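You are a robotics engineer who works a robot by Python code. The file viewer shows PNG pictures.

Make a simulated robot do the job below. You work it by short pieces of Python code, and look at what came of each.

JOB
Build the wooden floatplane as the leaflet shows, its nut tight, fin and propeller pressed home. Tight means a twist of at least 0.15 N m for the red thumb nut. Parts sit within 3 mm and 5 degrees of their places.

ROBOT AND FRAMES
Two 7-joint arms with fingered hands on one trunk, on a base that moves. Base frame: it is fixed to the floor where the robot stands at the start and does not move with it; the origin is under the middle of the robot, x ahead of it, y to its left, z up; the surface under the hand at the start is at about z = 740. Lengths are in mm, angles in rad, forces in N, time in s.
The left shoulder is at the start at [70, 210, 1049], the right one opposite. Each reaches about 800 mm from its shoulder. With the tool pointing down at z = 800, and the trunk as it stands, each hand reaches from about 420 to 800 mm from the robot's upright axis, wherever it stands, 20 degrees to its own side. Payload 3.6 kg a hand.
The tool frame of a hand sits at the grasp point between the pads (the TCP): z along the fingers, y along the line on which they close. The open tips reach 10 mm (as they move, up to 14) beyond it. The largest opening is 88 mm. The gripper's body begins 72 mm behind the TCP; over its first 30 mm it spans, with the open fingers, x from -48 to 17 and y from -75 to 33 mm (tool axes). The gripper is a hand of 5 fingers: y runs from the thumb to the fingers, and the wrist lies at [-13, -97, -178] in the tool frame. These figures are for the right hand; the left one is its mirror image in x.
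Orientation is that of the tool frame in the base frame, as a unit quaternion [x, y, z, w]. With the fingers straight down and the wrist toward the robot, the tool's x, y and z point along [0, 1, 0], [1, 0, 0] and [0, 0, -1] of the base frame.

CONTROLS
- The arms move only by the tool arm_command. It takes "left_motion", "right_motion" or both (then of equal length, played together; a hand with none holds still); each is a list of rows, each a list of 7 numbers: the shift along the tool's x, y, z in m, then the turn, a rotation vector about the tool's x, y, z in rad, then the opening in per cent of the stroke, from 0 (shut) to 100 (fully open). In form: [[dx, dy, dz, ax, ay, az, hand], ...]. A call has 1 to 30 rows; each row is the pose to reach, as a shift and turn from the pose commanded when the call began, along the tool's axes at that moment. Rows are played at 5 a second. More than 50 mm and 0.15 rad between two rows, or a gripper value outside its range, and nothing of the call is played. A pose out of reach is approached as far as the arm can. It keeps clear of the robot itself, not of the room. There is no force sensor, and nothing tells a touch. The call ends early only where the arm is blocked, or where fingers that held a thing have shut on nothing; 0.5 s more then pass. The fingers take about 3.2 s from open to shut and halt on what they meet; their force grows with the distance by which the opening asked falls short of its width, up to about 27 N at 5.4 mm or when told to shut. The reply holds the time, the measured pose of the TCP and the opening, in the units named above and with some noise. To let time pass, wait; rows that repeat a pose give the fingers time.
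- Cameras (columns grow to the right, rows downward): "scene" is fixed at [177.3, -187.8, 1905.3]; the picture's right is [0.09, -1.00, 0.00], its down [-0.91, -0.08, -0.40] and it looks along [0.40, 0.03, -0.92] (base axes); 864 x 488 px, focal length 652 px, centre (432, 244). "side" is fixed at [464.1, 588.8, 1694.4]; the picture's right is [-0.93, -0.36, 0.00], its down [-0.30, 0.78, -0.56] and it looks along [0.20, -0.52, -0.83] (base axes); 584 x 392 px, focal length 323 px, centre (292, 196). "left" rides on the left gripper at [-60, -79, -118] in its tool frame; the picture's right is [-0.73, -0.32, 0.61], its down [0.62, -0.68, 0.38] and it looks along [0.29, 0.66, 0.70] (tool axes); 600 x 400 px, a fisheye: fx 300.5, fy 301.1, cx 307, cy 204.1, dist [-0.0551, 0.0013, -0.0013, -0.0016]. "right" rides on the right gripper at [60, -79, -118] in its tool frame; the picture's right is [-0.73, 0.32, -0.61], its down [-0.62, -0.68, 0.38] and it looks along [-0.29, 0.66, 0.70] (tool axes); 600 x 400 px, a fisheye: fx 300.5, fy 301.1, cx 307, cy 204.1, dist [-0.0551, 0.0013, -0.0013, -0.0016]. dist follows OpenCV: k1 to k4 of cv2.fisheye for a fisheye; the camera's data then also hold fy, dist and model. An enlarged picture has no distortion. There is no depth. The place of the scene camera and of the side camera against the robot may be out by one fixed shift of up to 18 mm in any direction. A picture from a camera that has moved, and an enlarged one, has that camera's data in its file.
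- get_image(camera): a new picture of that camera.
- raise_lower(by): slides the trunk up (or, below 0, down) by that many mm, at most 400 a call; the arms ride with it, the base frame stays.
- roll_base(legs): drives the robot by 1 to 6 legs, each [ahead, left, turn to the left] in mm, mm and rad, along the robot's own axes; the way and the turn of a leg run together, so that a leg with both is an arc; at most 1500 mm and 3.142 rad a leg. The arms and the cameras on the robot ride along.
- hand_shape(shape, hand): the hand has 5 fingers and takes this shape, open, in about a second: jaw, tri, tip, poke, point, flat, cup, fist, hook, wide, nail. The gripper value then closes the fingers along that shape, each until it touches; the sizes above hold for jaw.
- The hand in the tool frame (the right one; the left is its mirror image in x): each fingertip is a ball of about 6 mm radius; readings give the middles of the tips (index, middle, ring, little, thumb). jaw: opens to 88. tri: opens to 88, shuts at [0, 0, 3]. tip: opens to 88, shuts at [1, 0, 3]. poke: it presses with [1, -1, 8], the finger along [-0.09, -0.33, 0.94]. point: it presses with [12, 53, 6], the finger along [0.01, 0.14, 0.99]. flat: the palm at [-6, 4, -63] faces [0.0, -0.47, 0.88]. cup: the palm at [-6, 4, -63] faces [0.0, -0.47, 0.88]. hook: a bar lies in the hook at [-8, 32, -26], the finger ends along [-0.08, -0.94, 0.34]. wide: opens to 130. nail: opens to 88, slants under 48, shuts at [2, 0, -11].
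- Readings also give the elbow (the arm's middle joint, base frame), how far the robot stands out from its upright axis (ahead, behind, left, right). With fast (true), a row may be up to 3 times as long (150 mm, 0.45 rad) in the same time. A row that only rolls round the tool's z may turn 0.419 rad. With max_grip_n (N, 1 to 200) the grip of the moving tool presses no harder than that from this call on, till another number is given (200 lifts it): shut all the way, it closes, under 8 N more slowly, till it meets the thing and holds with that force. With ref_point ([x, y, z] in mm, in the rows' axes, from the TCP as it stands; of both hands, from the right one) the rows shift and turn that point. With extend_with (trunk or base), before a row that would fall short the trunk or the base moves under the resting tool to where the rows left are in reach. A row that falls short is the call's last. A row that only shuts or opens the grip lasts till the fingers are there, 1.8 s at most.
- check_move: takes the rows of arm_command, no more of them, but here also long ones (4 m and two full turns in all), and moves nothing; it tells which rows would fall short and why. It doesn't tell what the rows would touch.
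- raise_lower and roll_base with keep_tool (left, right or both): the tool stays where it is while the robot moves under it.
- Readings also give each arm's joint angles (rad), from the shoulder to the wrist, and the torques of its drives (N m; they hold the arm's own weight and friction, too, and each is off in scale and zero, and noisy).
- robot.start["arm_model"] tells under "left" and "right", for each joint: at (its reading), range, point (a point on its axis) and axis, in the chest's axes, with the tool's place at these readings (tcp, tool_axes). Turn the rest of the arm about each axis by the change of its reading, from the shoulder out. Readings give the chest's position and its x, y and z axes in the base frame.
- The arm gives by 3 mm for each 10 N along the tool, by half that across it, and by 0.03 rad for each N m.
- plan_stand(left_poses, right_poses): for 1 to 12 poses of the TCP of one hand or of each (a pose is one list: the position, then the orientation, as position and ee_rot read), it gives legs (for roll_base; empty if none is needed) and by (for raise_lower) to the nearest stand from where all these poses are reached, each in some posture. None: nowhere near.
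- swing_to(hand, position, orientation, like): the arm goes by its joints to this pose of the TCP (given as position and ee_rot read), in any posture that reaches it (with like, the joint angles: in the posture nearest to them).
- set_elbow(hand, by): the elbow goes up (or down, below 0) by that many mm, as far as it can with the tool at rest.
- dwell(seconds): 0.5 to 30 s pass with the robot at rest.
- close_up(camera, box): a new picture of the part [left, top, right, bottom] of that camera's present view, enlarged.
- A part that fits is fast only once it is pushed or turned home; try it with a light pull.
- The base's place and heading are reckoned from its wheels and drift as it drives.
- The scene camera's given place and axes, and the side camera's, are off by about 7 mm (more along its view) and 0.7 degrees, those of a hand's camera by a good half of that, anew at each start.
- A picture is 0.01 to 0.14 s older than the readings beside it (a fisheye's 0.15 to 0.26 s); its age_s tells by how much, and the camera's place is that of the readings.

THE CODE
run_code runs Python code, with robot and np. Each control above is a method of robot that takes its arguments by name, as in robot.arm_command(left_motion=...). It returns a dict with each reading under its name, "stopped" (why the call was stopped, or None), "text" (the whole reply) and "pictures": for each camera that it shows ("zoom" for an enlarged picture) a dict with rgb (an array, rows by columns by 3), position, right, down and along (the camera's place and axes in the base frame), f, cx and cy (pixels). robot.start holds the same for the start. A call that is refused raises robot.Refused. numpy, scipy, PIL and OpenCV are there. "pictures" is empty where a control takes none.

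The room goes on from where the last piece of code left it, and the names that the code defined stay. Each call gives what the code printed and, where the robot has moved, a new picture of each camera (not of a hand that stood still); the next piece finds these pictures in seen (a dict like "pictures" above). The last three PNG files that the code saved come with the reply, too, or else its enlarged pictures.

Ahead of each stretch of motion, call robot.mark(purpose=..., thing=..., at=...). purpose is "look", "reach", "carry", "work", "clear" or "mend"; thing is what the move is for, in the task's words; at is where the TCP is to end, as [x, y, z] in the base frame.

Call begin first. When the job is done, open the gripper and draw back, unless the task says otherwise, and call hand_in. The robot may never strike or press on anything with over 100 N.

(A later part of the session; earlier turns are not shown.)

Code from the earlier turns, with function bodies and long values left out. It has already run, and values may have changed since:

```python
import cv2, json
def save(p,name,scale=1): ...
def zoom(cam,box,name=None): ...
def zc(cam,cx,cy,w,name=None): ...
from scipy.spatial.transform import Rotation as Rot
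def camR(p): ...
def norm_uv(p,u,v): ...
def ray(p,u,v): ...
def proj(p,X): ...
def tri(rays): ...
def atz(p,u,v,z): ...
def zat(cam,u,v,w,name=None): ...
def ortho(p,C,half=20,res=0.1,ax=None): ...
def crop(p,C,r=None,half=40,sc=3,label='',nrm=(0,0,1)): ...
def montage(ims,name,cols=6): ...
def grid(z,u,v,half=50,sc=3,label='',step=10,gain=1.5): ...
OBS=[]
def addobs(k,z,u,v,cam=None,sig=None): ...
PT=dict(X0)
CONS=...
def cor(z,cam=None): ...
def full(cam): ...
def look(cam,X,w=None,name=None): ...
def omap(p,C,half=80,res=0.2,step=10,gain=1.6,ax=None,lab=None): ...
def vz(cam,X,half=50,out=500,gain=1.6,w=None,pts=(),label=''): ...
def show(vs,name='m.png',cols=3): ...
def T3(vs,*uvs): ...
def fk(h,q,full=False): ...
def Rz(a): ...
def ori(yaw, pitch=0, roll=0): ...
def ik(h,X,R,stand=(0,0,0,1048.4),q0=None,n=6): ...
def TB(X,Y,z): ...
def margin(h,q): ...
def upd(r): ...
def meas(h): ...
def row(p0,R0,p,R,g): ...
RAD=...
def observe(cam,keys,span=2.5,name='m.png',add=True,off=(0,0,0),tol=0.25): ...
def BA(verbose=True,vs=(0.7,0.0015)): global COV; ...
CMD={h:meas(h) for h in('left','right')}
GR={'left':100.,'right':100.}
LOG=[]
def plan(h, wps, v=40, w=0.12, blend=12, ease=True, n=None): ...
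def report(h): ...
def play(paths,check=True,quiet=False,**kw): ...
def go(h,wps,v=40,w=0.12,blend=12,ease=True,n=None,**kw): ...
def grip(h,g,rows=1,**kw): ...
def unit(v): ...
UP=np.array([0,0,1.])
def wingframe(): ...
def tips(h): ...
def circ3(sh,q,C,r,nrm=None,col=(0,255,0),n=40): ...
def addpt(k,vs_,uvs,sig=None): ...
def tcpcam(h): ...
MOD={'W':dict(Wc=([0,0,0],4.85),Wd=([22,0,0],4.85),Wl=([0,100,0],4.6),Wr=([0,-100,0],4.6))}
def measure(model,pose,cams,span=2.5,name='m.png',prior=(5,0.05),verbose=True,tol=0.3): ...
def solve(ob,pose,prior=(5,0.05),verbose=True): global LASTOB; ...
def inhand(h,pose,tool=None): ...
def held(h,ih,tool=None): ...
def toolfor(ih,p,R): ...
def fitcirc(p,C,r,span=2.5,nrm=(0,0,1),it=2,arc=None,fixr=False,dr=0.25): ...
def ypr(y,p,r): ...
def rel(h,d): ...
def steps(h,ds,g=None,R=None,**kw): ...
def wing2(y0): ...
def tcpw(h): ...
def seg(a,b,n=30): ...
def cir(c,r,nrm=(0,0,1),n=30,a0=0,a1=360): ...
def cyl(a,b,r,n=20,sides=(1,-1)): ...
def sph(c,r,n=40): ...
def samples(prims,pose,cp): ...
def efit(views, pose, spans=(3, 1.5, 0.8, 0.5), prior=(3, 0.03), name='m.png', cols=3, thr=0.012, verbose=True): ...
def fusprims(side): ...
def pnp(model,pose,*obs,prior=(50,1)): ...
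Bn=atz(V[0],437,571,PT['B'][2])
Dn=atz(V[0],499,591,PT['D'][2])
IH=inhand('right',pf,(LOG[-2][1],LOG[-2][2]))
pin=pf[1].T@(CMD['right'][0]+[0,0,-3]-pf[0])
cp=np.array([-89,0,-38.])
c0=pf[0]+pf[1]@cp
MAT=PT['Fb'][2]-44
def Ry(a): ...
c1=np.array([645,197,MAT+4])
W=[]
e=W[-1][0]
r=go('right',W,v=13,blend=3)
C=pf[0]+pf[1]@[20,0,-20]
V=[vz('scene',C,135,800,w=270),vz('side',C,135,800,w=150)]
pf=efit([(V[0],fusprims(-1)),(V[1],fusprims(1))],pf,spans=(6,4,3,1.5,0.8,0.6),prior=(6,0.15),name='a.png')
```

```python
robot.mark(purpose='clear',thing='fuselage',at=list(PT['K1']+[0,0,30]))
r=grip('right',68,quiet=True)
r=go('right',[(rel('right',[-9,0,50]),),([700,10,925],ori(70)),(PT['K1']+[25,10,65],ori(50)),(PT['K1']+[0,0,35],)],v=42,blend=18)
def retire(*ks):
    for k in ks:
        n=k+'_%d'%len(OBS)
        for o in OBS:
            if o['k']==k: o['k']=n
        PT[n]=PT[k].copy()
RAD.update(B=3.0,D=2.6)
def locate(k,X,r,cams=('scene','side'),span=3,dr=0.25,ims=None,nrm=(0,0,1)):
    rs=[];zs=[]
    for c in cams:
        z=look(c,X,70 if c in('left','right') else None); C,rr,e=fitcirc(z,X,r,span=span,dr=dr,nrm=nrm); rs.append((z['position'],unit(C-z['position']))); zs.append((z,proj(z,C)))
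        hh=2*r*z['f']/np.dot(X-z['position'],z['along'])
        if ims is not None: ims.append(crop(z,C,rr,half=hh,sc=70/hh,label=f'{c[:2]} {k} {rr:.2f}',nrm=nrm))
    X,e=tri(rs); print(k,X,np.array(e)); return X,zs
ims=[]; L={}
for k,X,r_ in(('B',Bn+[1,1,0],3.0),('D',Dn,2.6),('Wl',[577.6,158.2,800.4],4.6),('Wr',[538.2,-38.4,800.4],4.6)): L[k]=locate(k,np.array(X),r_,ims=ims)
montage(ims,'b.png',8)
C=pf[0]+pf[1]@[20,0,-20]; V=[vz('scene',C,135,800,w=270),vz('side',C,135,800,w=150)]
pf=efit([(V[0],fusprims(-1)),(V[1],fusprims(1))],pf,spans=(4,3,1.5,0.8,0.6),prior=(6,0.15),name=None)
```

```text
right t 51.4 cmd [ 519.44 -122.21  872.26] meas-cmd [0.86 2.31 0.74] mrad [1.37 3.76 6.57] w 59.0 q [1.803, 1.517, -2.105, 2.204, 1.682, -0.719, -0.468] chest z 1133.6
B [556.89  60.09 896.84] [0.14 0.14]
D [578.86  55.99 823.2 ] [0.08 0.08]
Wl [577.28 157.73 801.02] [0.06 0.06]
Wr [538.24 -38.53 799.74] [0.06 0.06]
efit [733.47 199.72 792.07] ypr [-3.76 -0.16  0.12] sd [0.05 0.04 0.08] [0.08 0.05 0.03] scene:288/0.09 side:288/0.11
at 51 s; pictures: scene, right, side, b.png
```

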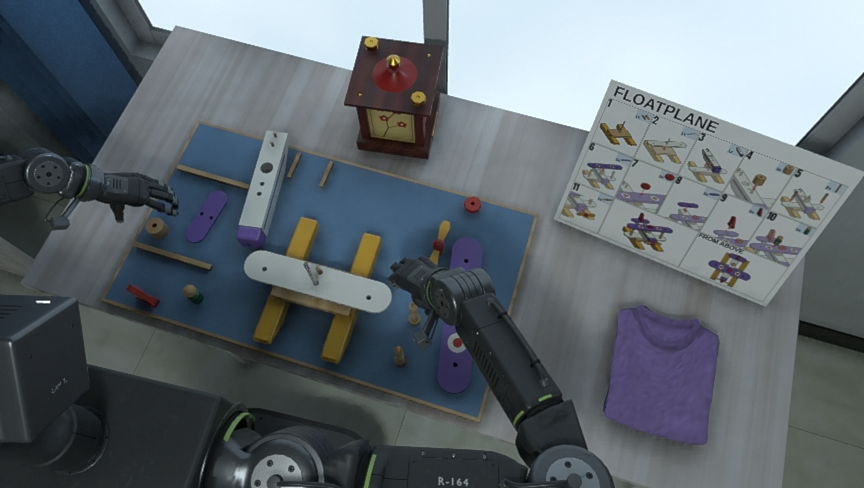

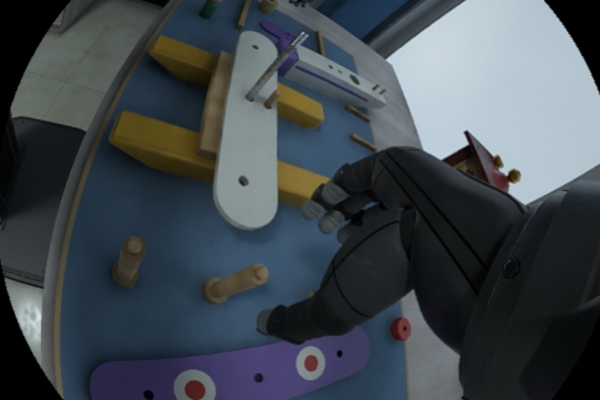

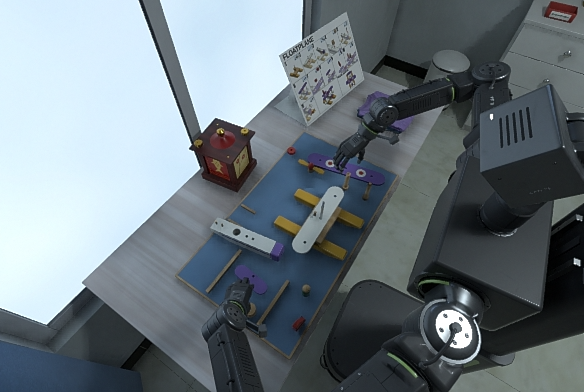

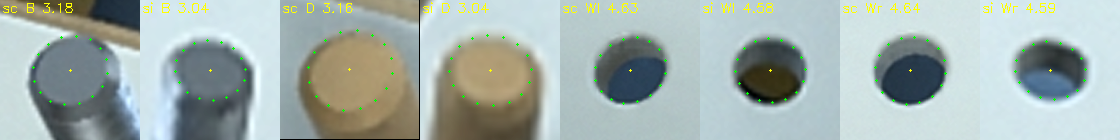

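```python
for k in('B','D','Wl','Wr'): PT[k+'2']=L[k][0]; RAD[k+'2']=RAD[k]
for k in('Fb','Fd','Fc'): PT[k+'2']=pf[0]+pf[1]@MOD['F'][k][0]; RAD[k+'2']=RAD[k]
for c in('scene','side'): observe(c,['Wl2','Wr2','Fb2','Fd2','Fc2'],name=None,span=1.5)
i1=observe('right',['Wr2','Wl2','U1','U2','R1','R2','N'],name=None,span=4); i2=observe('left',['T1','T2','S','Wl2'],name=None,span=4); montage(i1+i2,'a.png',11)
vs=[vz(c,PT[k],10,300,w=70 if c=='right' else None,pts=[PT[k]]) for k in('B2','D2','K1','K2') for c in('side','scene','right')]; show(vs,'b.png',6)
```

```text
scene Wl2 [-0.08  0.02  0.  ] 4.61 0.05 True
scene Wr2 [-0.04  0.    0.  ] 4.63 0.05 True
scene Fb2 [0.41 0.06 0.  ] 4.63 0.03 True
scene Fd2 [0.41 0.02 0.  ] 4.64 0.04 True
scene Fc2 [ 0.2  -0.03  0.  ] 12.66 0.03 True
side Wl2 [0.07 0.22 0.  ] 4.53 0.09 True
side Wr2 [ 0.01 -0.24  0.  ] 4.59 0.08 True
side Fb2 [ 0.35 -0.23  0.  ] 4.53 0.07 True
side Fd2 [ 0.42 -0.26  0.  ] 4.48 0.07 True
side Fc2 [ 0.2  -0.14  0.  ] 12.56 0.06 True
right Wr2 [0.34 3.22 0.  ] 4.6 0.05 True
right Wl2 [-0.14  1.42  0.  ] 4.44 0.12 True
right U1 [0.3  3.52 0.  ] 4.42 0.03 True
right U2 [0.51 3.54 0.  ] 4.7 0.01 True
right R1 [0.39 3.56 0.  ] 18.04 0.0 True
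right N [-0.47  3.61  0.  ] 4.03 0.08 True
left T1 [-1.63  0.42  0.  ] 3.49 0.06 True
left T2 [-1.51  0.58  0.  ] 3.49 0.05 True
left S [-1.18  0.01  0.  ] 4.62 0.0 True
left Wl2 [-0.25  2.07  0.  ] 4.53 0.11 True
at 51 s; pictures: a.png, b.png
```

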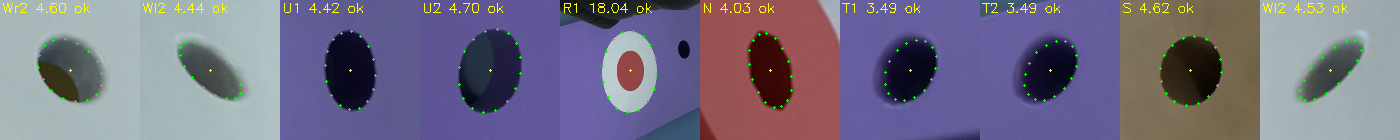

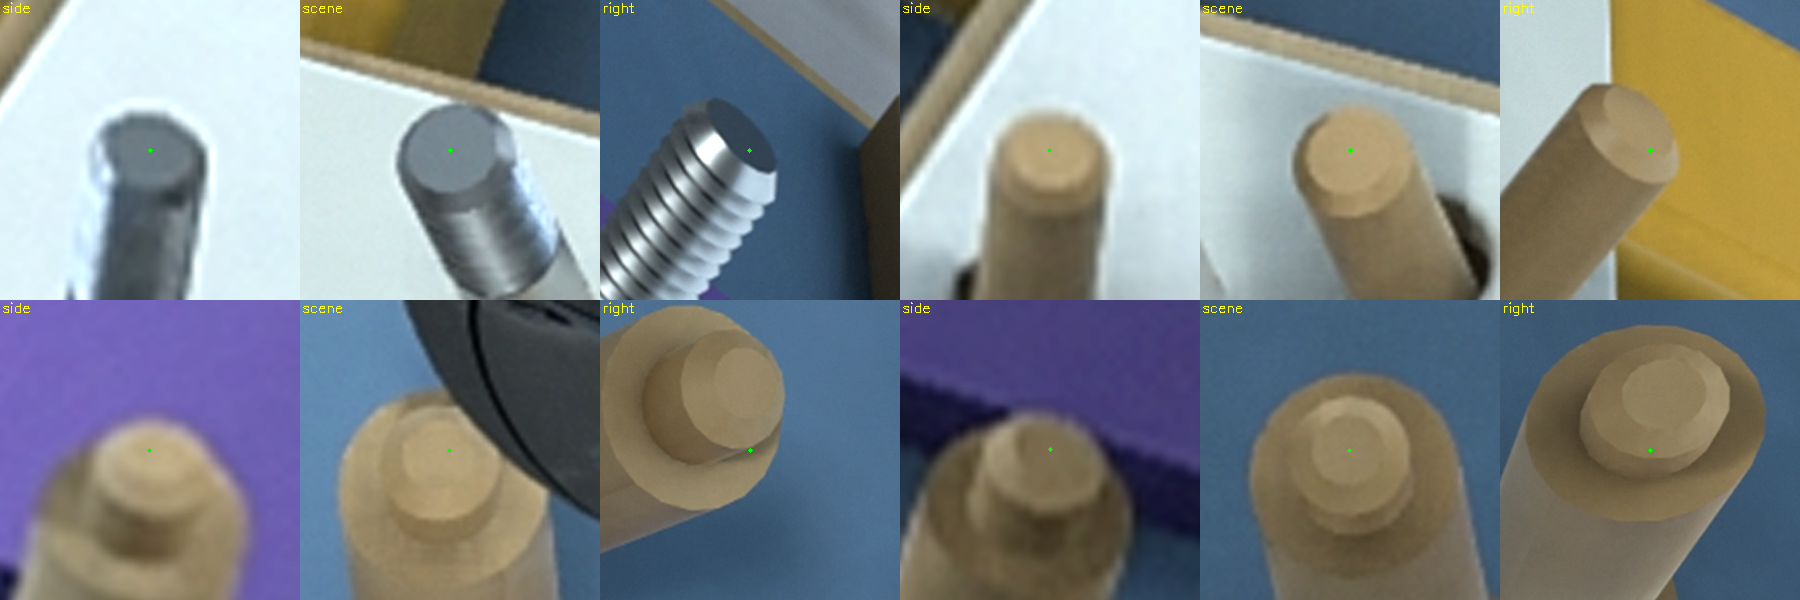

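```python
addpt('B2',vs[0:3],[(151,153),(151,149),(141,135)]); addpt('D2',vs[3:6],[(151,154),(150,152),(139,125)])
addpt('K1',vs[6:9],[(152,157),(145,153),(146,84)]); addpt('K2',vs[9:12],[None,(147,150),(163,93)])
CONS.append(lambda P:np.array([P['Wl2'][2]-P['Wr2'][2],P['B2'][2]-P['B'][2],P['D2'][2]-P['D'][2],P['K1'][2]-P['K2'][2]]+[P[k+'2'][2]-P[k][2] for k in('Fb','Fd','Fc')])/0.12)
BA(['B2','D2','Wl2','Wr2','Fb2','Fc2','K1','K2','S','T1','U2','N','H'])
tcpw('left');tcpw('right')
d=PT['Fc2']-PT['Fb2']; fy=np.degrees(np.arctan2(d[1],d[0])); print(fy); fy=-3.8
Gf=PT['Fb2']+Rz(fy)@[23,0,-8]
robot.mark(purpose='mend',thing='fuselage',at=list(Gf))
r=upd(robot.hand_shape(shape='tri',hand='left')); print(r['left_fingertips'],r['left_width']); GR['left']=100
r=go('left',[(Gf+[-15,40,58],ori(fy-90),76),(Gf+[0,0,30],)],v=35,blend=12)
print(r['left_fingertips'])
observe('left',['Fb2','Fd2','Wl2','T2'],span=4,name='b.png'); BA(False); xl,_=tcpw('left')
```

```text
cost 42.0 obs 138 epochs [[ 0.47 -0.47 -0.72]]
scene [ 3.5   3.57 -1.63 -5.87 -8.12  6.16] +- [1.9  1.91 2.29 1.46 1.42 1.58]
side [ 2.84 -8.48 -0.97  4.94  5.95  4.82] +- [1.88 1.78 2.   1.5  1.72 1.52]
left [ 0.71  4.01  1.68 -0.67 -3.45  5.04] +- [1.05 1.02 1.38 1.98 1.77 1.72]
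right [ 1.1  -1.27 -4.78  3.59  6.16 -0.48] +- [0.97 0.84 1.26 1.66 1.59 1.56]
B2 [556.05  61.55 897.41] +- [0.76 0.77 1.36] si0.22 sc0.06 ri0.05
D2 [577.87  57.35 823.73] +- [0.75 0.75 1.37] si0.19 sc0.06 ri0.01
Fb2 [732.68 200.46 793.08] +- [0.76 0.74 1.36] sc0.04 si0.09
Fc2 [790.55 196.58 793.07] +- [0.78 0.75 1.36] sc0.03 si0.08
H [526.84 289.57 791.85] +- [0.85 0.82 1.47] sc0.04 si0.09
K1 [ 517.96 -120.04  839.45] +- [0.84 0.85 1.4 ] si0.05 ri0.30 si0.35 sc0.14 ri0.14
K2 [ 439.59 -101.86  839.47] +- [0.86 0.89 1.4 ] sc0.08 si0.54 ri0.03 sc0.09 ri0.02
N [ 758.73 -211.63  763.84] +- [0.92 0.9  1.41] sc0.05 si0.03 ri0.07 ri0.06 ri0.01 ri0.04
S [657.13 394.17 777.34] +- [0.88 0.81 1.42] sc0.13 si0.12 le0.03 le0.25 le0.04
T1 [698.6  319.11 754.5 ] +- [0.82 0.77 1.38] sc0.08 si0.02 le0.14 le0.10 ri0.01 ri0.01 le0.06
U2 [ 539.68 -203.09  756.62] +- [0.91 0.92 1.43] si0.07 ri0.07 ri0.05
Wl2 [576.55 158.91 801.51] +- [0.76 0.76 1.37] sc0.08 si0.06 ri0.07 le0.06
Wr2 [537.01 -37.24 801.47] +- [0.79 0.8  1.38] sc0.16 si0.12 ri0.09
left registered true-cmd [ 2.18  0.44 -0.94] [ 1.34 -6.67  1.61]
right registered true-cmd [-0.67  0.16  0.49] [0.18 1.54 5.2 ]
-3.840077008877175
[[-7.0, 50.4, 1.7], [7.0, 50.2, 3.0], [20.5, -6.3, -42.0], [29.8, -6.8, -47.3], [-0.6, -50.2, 1.0]] 86.2
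left t 55.4 cmd [755.63 198.94 815.08] meas-cmd [ 3.37  2.36 -0.98] mrad [0.07 2.   2.28] w 66.8 q [1.459, 0.492, -1.873, 1.162, 2.255, -0.838, -1.164] chest z 1136.5
[[-6.9, 39.2, 3.4], [7.6, 39.0, 2.8], [21.1, -6.5, -46.1], [29.3, -6.6, -51.7], [0.6, -39.8, 3.1]]
left Fb2 [-0.5   1.14  0.  ] 4.69 0.02 True
left Fd2 [-0.76  1.2   0.  ] 4.69 0.01 True
left Wl2 [1.16 1.57 0.  ] 4.42 0.08 True
left T2 [ 0.13 -0.08  0.  ] 3.26 0.04 False
cost 42.7 obs 141 epochs [[ 0.48 -0.44 -0.73]]
left registered true-cmd [ 2.97  0.87 -1.56] [1.59 1.67 1.35]
at 55 s; pictures: scene, left, side, b.png
```

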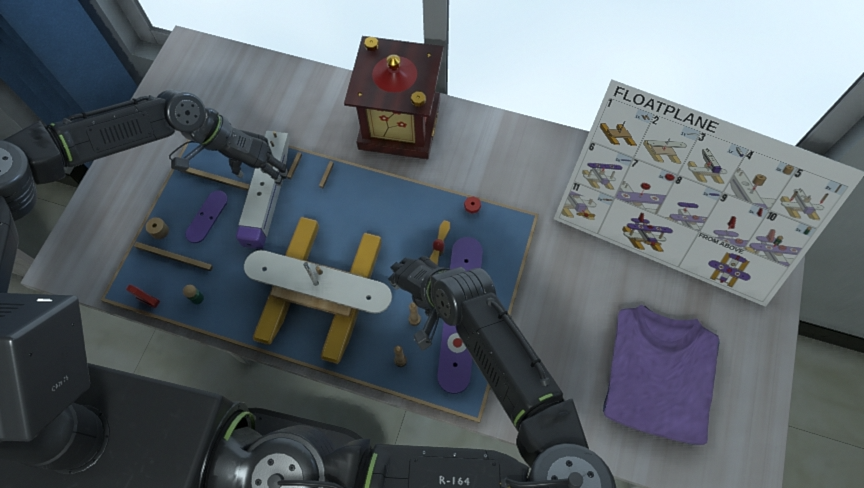

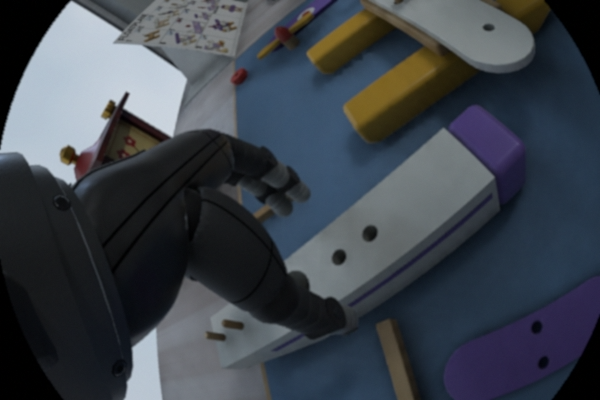

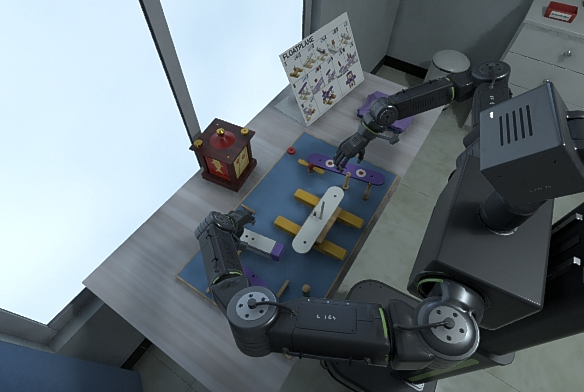

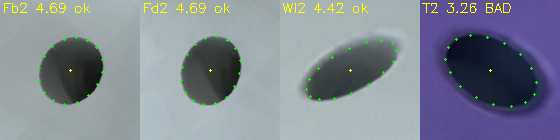

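```python
CMD['left']=(CMD['left'][0]+[2.6,0.8,-1.3],CMD['left'][1])
Gf=PT['Fb2']+Rz(fy)@[23,0,-8]
r=go('left',[(Gf,None,68)],v=15,quiet=True)
r=grip('left',0,max_grip_n=200); print(r['left_fingertips'])
def fusfit(pf,name='a.png',hand=None,spans=(5,3,1.5,0.8,0.6)):
    C=pf[0]+pf[1]@[20,0,-20]; V=[(vz('scene',C,135,800,w=270),fusprims(-1)),(vz('side',C,135,800,w=150),fusprims(1))]
    if hand: V.append((vz(hand,C,135,800,w=220),fusprims(-1 if hand=='right' else 1)))
    return efit(V,pf,spans=spans,prior=(6,0.15),name=name,cols=2)
pf=(PT['Fb2'],Rz(fy)); IH=inhand('left',pf)
robot.mark(purpose='carry',thing='fuselage',at=list(PT['B2']+[22,-4,-60]))
r=go('left',[(rel('left',[0,0,30]),)],v=14)
pf=fusfit(held('left',IH)); IH=inhand('left',pf); print(IH[0],r['left_fingertips'])
```

```text
left t 58.4 cmd [755.65 199.02 784.99] meas-cmd [0.15 0.08 1.21] mrad [2.07 1.93 2.28] w 32.1 q [1.393, 0.473, -1.855, 1.119, 2.239, -0.819, -1.203] chest z 1136.5
[[-7.7, 23.8, 2.8], [8.0, 23.7, 3.0], [20.6, -5.5, -49.8], [29.8, -5.6, -55.2], [-0.3, -26.1, 2.8]]
left t 59.6 cmd [755.65 199.02 814.99] meas-cmd [-1.75  1.88 -0.49] mrad [ 1.93 -2.06  2.34] w 31.3 q [1.475, 0.504, -1.887, 1.194, 2.255, -0.824, -1.148] chest z 1133.8
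efit [731.19 201.93 820.59] ypr [-3.31 -3.73 -0.11] sd [0.05 0.04 0.09] [0.11 0.06 0.04] scene:262/0.09 side:234/0.15
[-24.6   -1.28  -5.59] [[-7.7, 23.8, 2.8], [6.9, 24.0, 3.1], [21.0, -4.8, -55.1], [30.7, -3.3, -58.8], [-0.3, -26.1, 2.8]]
at 60 s; pictures: scene, left, side, a.png
```

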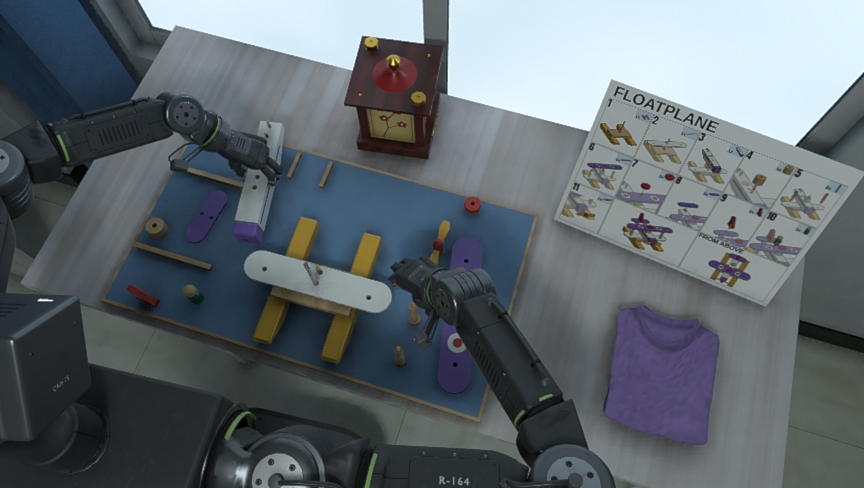

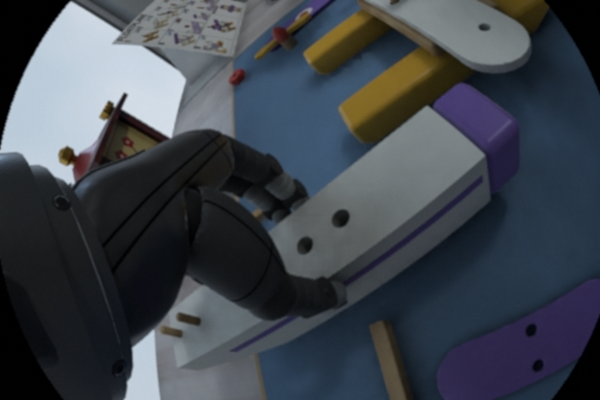

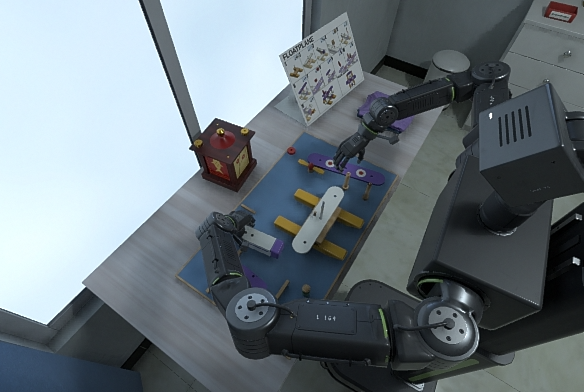

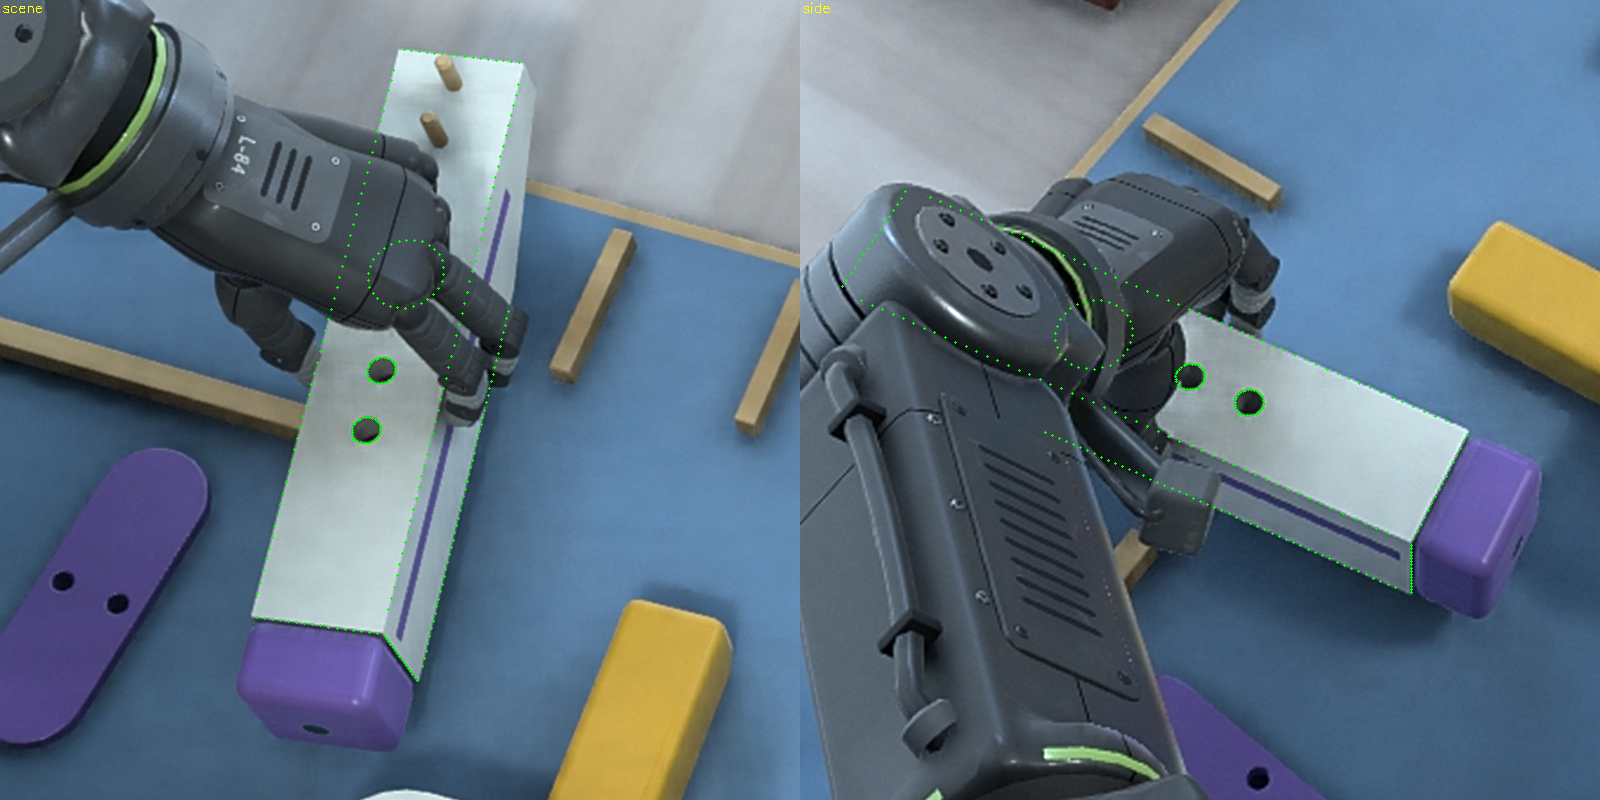

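```python
d=PT['D2']-PT['B2']; YAW=np.degrees(np.arctan2(d[1],d[0])); print(YAW); d=PT['Wl2']-PT['Wr2']; print(np.degrees(np.arctan2(-d[0],d[1])))
pt,Rt=toolfor(IH,PT['B2']+Rz(YAW)@[25,42,44+14],Rz(YAW))
r=go('left',[(rel('left',[-15,-8,55]),),(pt+[50,28,-10],Rt),(pt,Rt)],v=32,blend=20)
pf=fusfit(held('left',IH)); IH=inhand('left',pf); print(IH[0],r['left_fingertips'])
```

```text
-10.879439498740377
-11.401231674613351
left t 62.0 cmd [611.94  92.1  948.2 ] meas-cmd [-1.64  0.5   0.4 ] mrad [-1.88 -2.56  4.  ] w 31.2 q [1.854, 0.417, -1.95, 1.728, 2.222, -0.735, -0.614] chest z 1134.1
efit [587.29  98.22 956.22] ypr [-11.2   -0.32  -0.06] sd [0.05 0.04 0.07] [0.1  0.06 0.03] scene:263/0.09 side:249/0.12
[-25.84  -1.16  -6.35] [[-7.7, 23.8, 2.8], [6.9, 24.0, 3.1], [21.0, -4.5, -54.8], [30.7, -3.3, -58.8], [-0.3, -26.1, 2.8]]
at 62 s; pictures: scene, left, side, a.png
```

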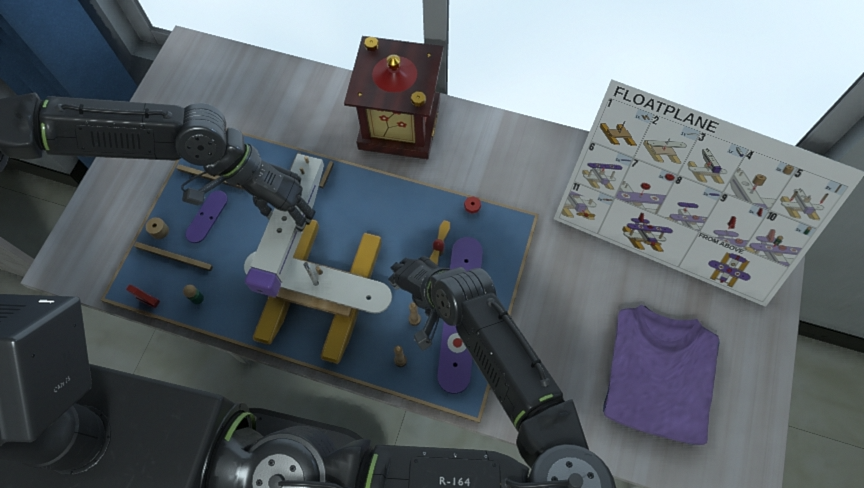

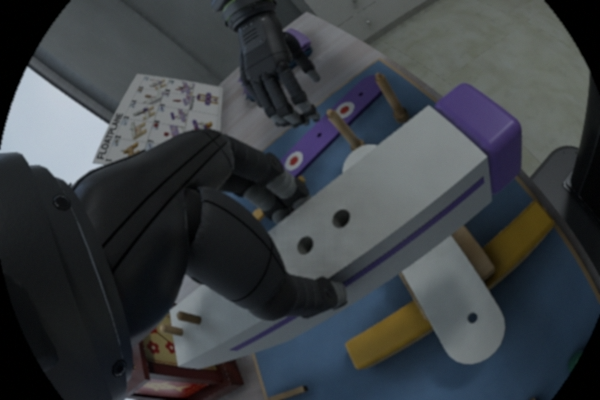

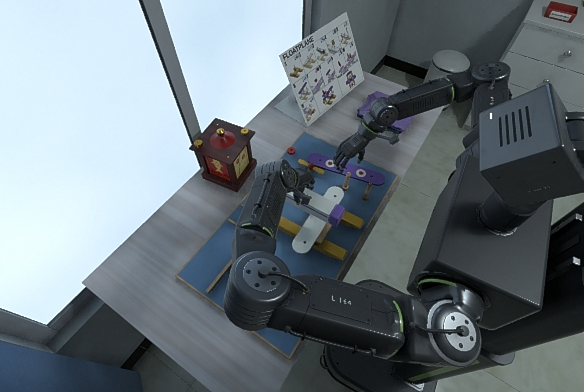

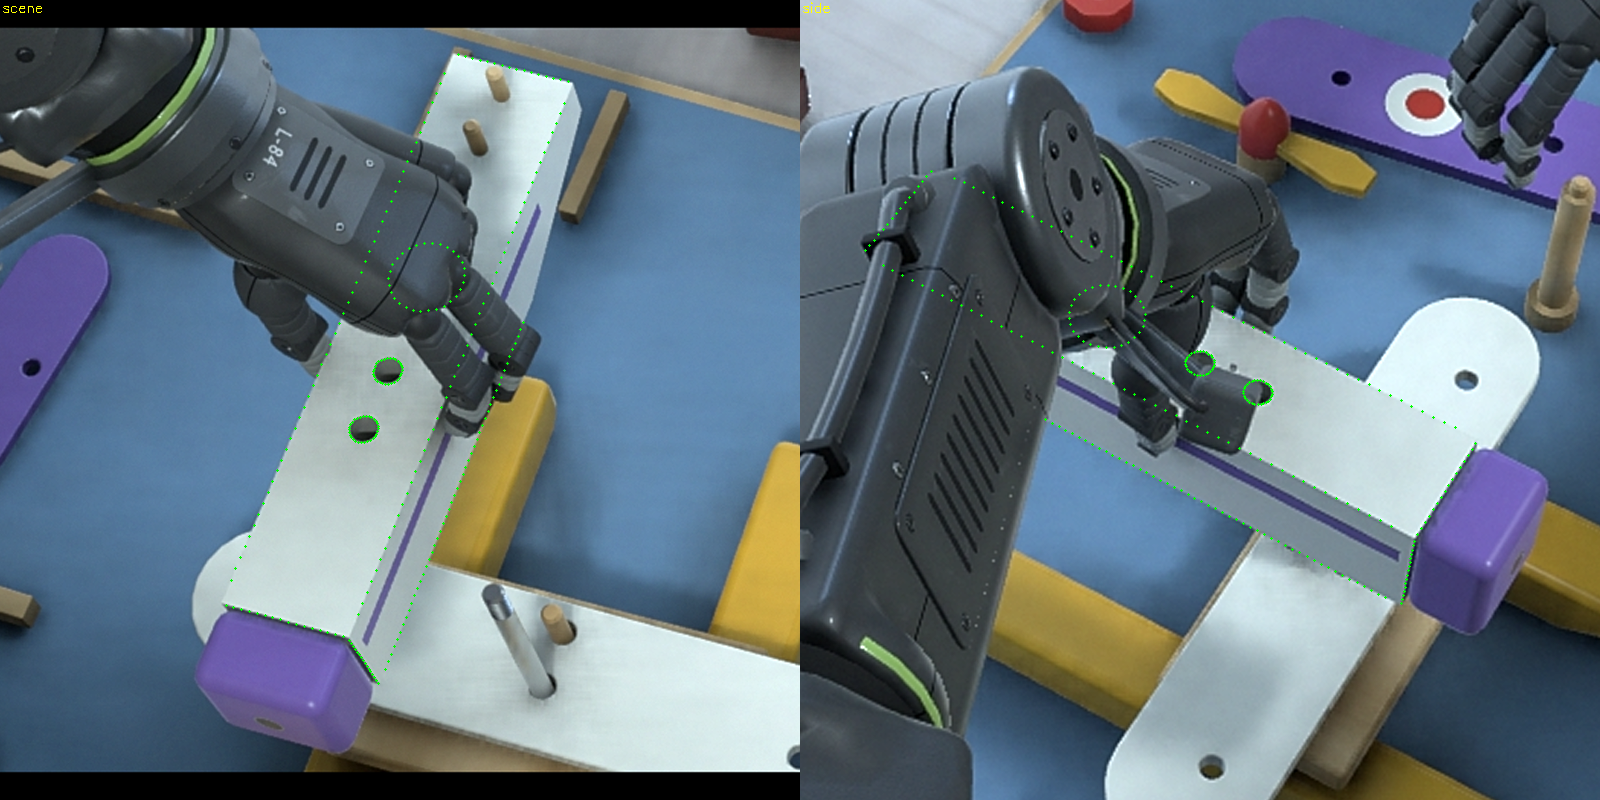

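```python
pt,Rt=toolfor(IH,PT['B2']+[0,0,44+3],Rz(YAW))
r=go('left',[(pt+[3,4,8],Rt),(pt,Rt)],v=16,blend=4)
pf=fusfit(held('left',IH),spans=(3,1.5,0.8,0.6)); 
print('bottom hole - bolt',pf[0]+pf[1]@[0,0,-44]-PT['B2'])
z=look('scene',pf[0]); print([fitcirc(z,pf[0]+pf[1]@[s,0,0],4.7)[0]-pf[0]-pf[1]@[s,0,0] for s in(0,22)])
v=vz('right',PT['B2'],60,700,w=160); 
for a in proj(v,pf[0]+samples(fusprims(-1),pf,v['position'])[0]@pf[1].T): cv2.circle(v['show'],(int(a[0]),int(a[1])),1,(0,255,0),-1)
circ3(v['show'],v,PT['B2'],3,UP); show([v],'b.png')
```

```text
left t 63.4 cmd [580.66  55.61 936.22] meas-cmd [0.04 1.39 0.68] mrad [-3.8  -5.77 -1.53] w 31.1 q [1.855, 0.309, -1.97, 1.754, 2.159, -0.641, -0.482] chest z 1134.1
efit [557.21  61.81 944.42] ypr [-11.27  -0.25  -0.2 ] sd [0.04 0.04 0.06] [0.09 0.06 0.03] scene:257/0.06 side:251/0.09
bottom hole - bolt [1.35 0.04 3.03]
[array([ 0.25, -0.01,  0.  ]), array([ 0.26, -0.02,  0.  ])]
at 63 s; pictures: scene, left, side, a.png, b.png
```

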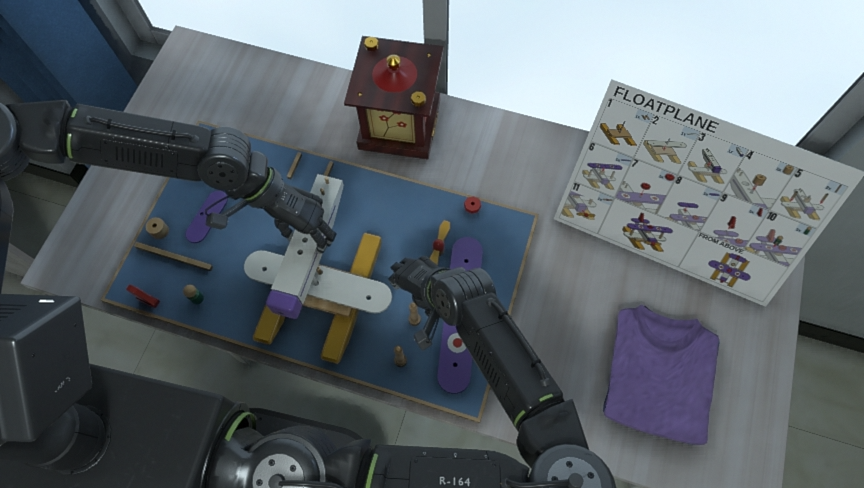

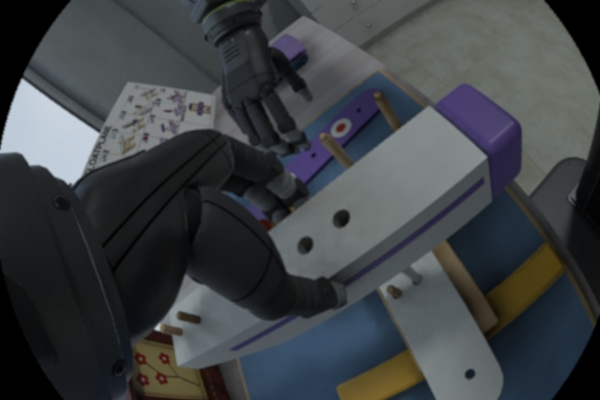

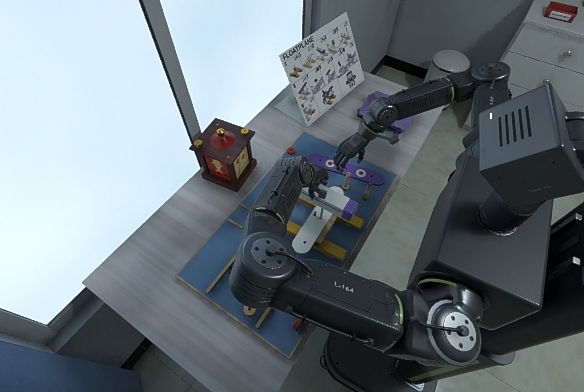

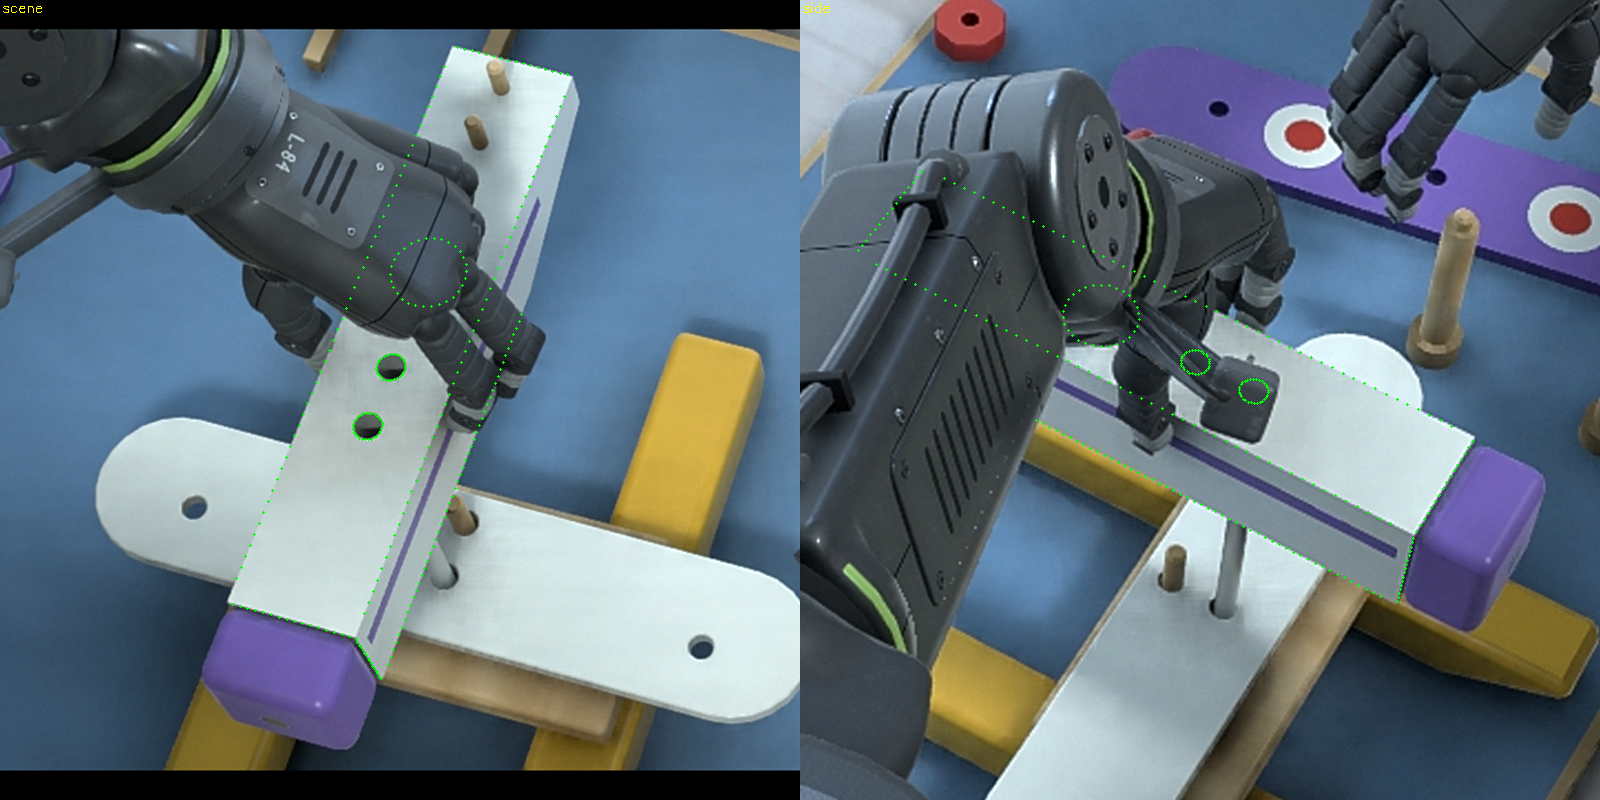

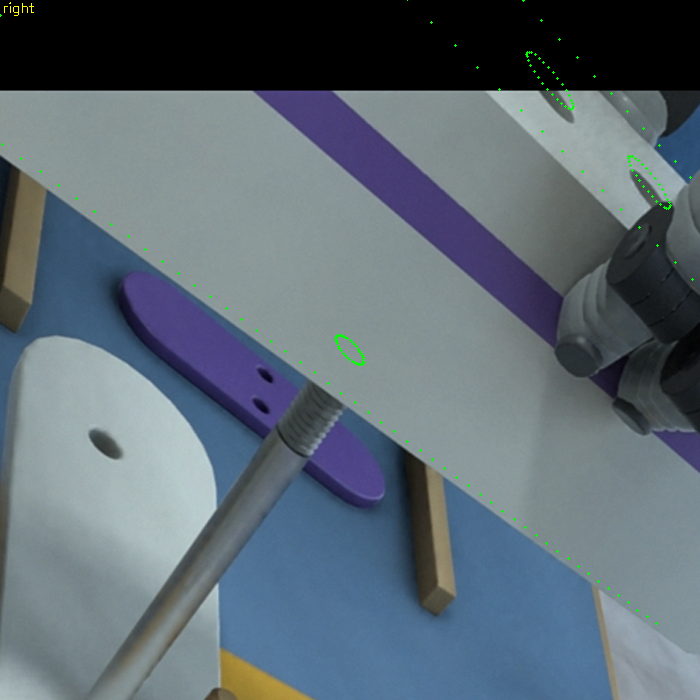

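```python
r=steps('left',[[-1.5,0,-0.5],[-1.5,0,-2],[-1.5,0,-5],[-1.5,0,-9],[-1.5,0,-13]])
pf=fusfit((pf[0]+[-1.5,0,-13],pf[1]),spans=(3,1.5,0.8,0.6),name=None); print('bottom hole - bolt',pf[0]+pf[1]@[0,0,-44]-PT['B2'])
show([vz('scene',PT['Wr2'],10,200,pts=[PT['Wr2']]),vz('side',PT['Wl2'],10,200,pts=[PT['Wl2']])])
```

```text
left t 65.0 cmd [579.16  55.61 923.22] meas-cmd [-1.16  1.29  0.48] mrad [-3.8  -5.77 -1.53] w 31.1 q [1.838, 0.302, -1.995, 1.759, 2.138, -0.607, -0.478] chest z 1135.9
efit [554.81  62.05 931.52] ypr [-11.24  -0.23  -0.1 ] sd [0.04 0.03 0.07] [0.09 0.06 0.03] scene:261/0.06 side:247/0.12
bottom hole - bolt [-1.05  0.36 -9.87]
at 65 s; pictures: scene, left, side, m.png
```

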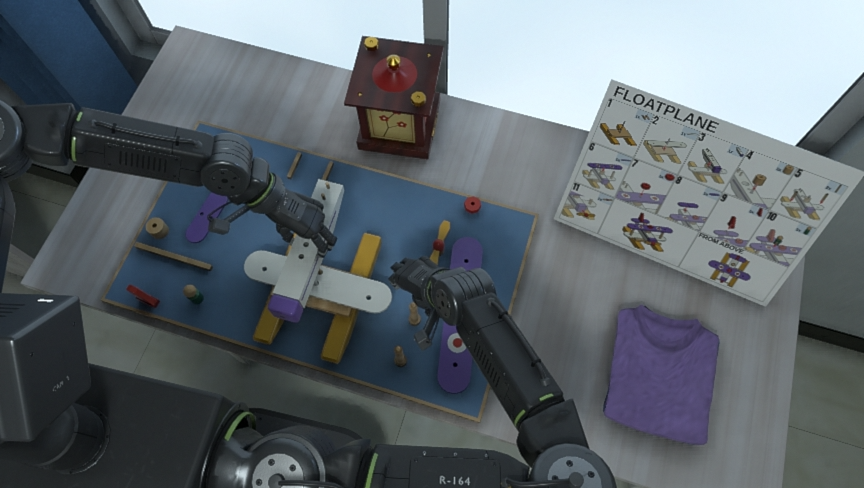

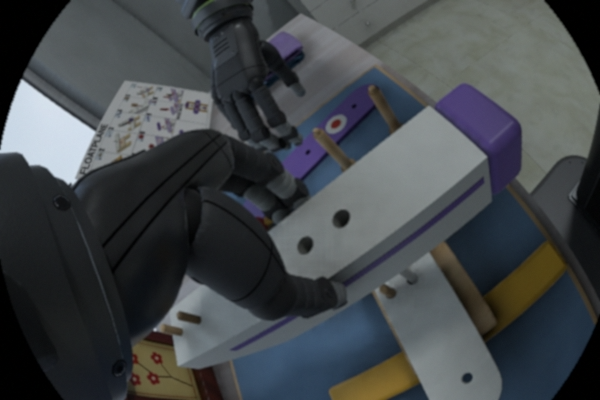

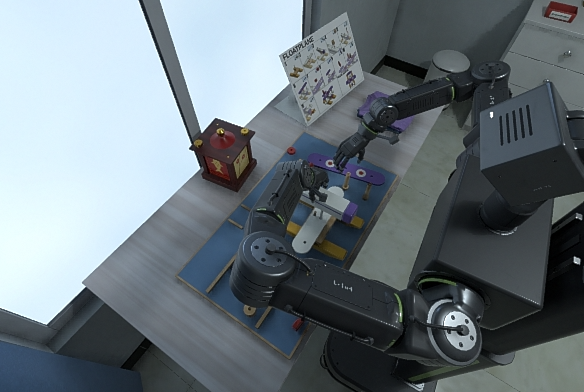

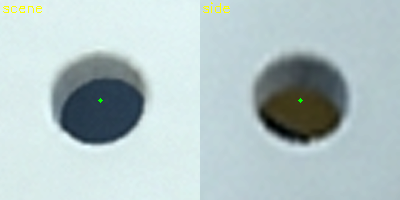

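```python
r=steps('left',[[0.6,-0.2,z] for z in(-5,-16,-29,-42,-53,-59,-63,-67,-72)])
pf=fusfit((pf[0]+[0.6,0,-72],pf[1]),spans=(3,1.5,0.8,0.6),name=None); print('bottom hole - bolt',pf[0]+pf[1]@[0,0,-44]-PT['B2'])
show([vz('scene',PT['B2'],40,400,pts=[PT['B2']]),vz('right',PT['B2'],60,400,w=160),vz('side',PT['Wl2'],10,400,pts=[PT['Wl2']])])
```

```text
left t 67.2 cmd [579.76  55.41 851.22] meas-cmd [-0.56  1.09 -0.12] mrad [-3.8  -5.77 -1.53] w 30.6 q [1.709, 0.258, -2.075, 1.7, 2.061, -0.503, -0.517] chest z 1134.7
efit [555.04  61.94 859.39] ypr [-11.36  -0.1   -0.01] sd [0.05 0.04 0.08] [0.09 0.07 0.04] scene:265/0.09 side:240/0.12
bottom hole - bolt [ -0.9    0.33 -82.  ]
at 67 s; pictures: scene, left, side, m.png
```

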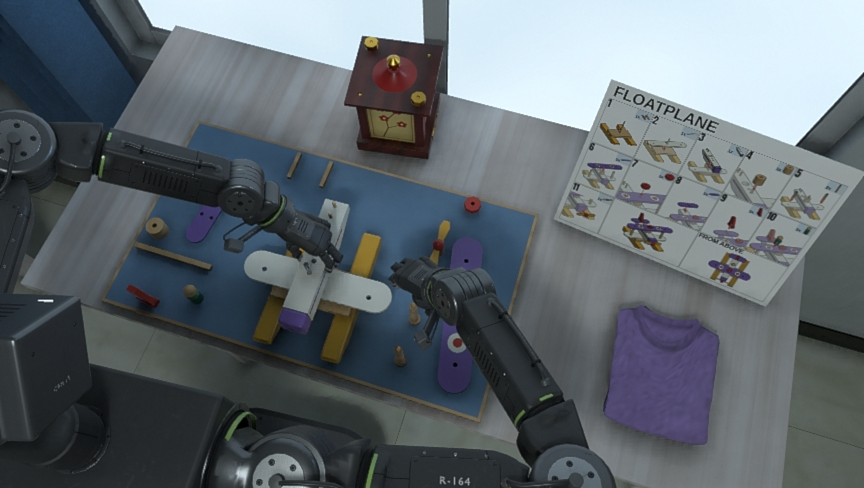

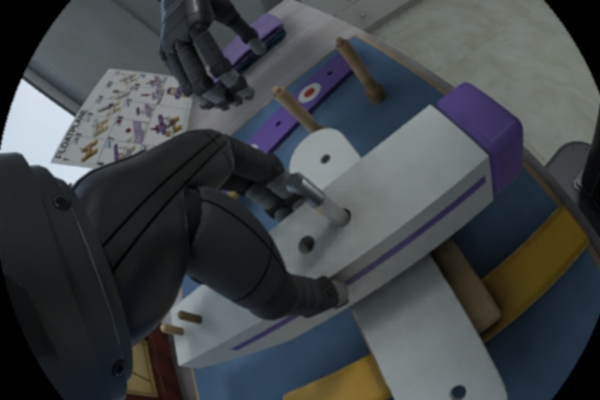

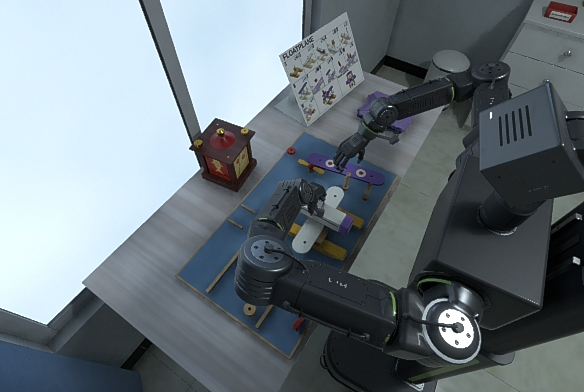

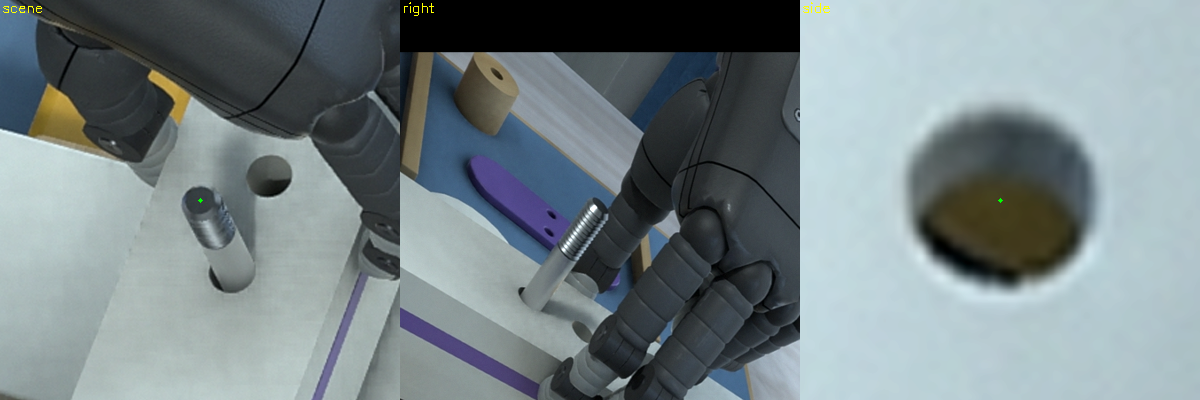

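```python
r=steps('left',[[0.4,-0.1,z] for z in(-5,-10,-13,-14.6)],quiet=True)
robot.mark(purpose='clear',thing='fuselage',at=list(rel('left',[5,10,60])))
r=grip('left',68,max_grip_n=4)
robot.mark(purpose='reach',thing='spacer',at=list(PT['S']+[0,0,-8]))
r=go('left',[(rel('left',[5,0,40]),),(rel('left',[25,60,70]),),(PT['S']+[-5,-20,70],ori(-80),64),(PT['S']+[0,0,22],)],v=38,blend=12)
pf=fusfit((pf[0]+[0.4,0,-14],pf[1]),spans=(4,3,1.5,0.8,0.6),name=None); print('bottom hole - bolt',pf[0]+pf[1]@[0,0,-44]-PT['B2'])
observe('left',['S','T1','T2','Wl2'],span=4,name='b.png'); BA(False); xl,_=tcpw('left')
```

```text
left t 69.9 cmd [580.16  55.31 836.62] meas-cmd [-0.66  0.69  0.08] mrad [-1.62 -3.98 -1.59] w 61.6 q [1.684, 0.246, -2.098, 1.679, 2.066, -0.48, -0.541] chest z 1135.0
left t 73.7 cmd [657.11 394.31 799.34] meas-cmd [-2.81 -0.21 -0.34] mrad [ 1.99  0.17 -4.26] w 57.6 q [1.59, 1.183, -2.11, 1.787, 2.112, -0.62, -1.087] chest z 1134.1
efit [555.14  62.26 845.8 ] ypr [-11.35  -0.1   -0.15] sd [0.04 0.04 0.07] [0.09 0.06 0.03] scene:282/0.09 side:284/0.09
bottom hole - bolt [ -0.82   0.55 -95.58]
left S [-2.26 -0.07  0.  ] 4.58 0.02 True
left T1 [-4.41  0.04  0.  ] 3.94 0.13 True
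left T2 [-4.08 -0.47  0.  ] 4.1 0.17 False
left Wl2 [-0.76  4.56  0.  ] 4.5 0.12 True
cost 79.6 obs 144 epochs [[ 0.28 -0.42 -0.5 ]]
left registered true-cmd [-1.84  2.73 -0.01] [ 3.43 -4.48 -2.68]
at 74 s; pictures: scene, left, side, b.png
```

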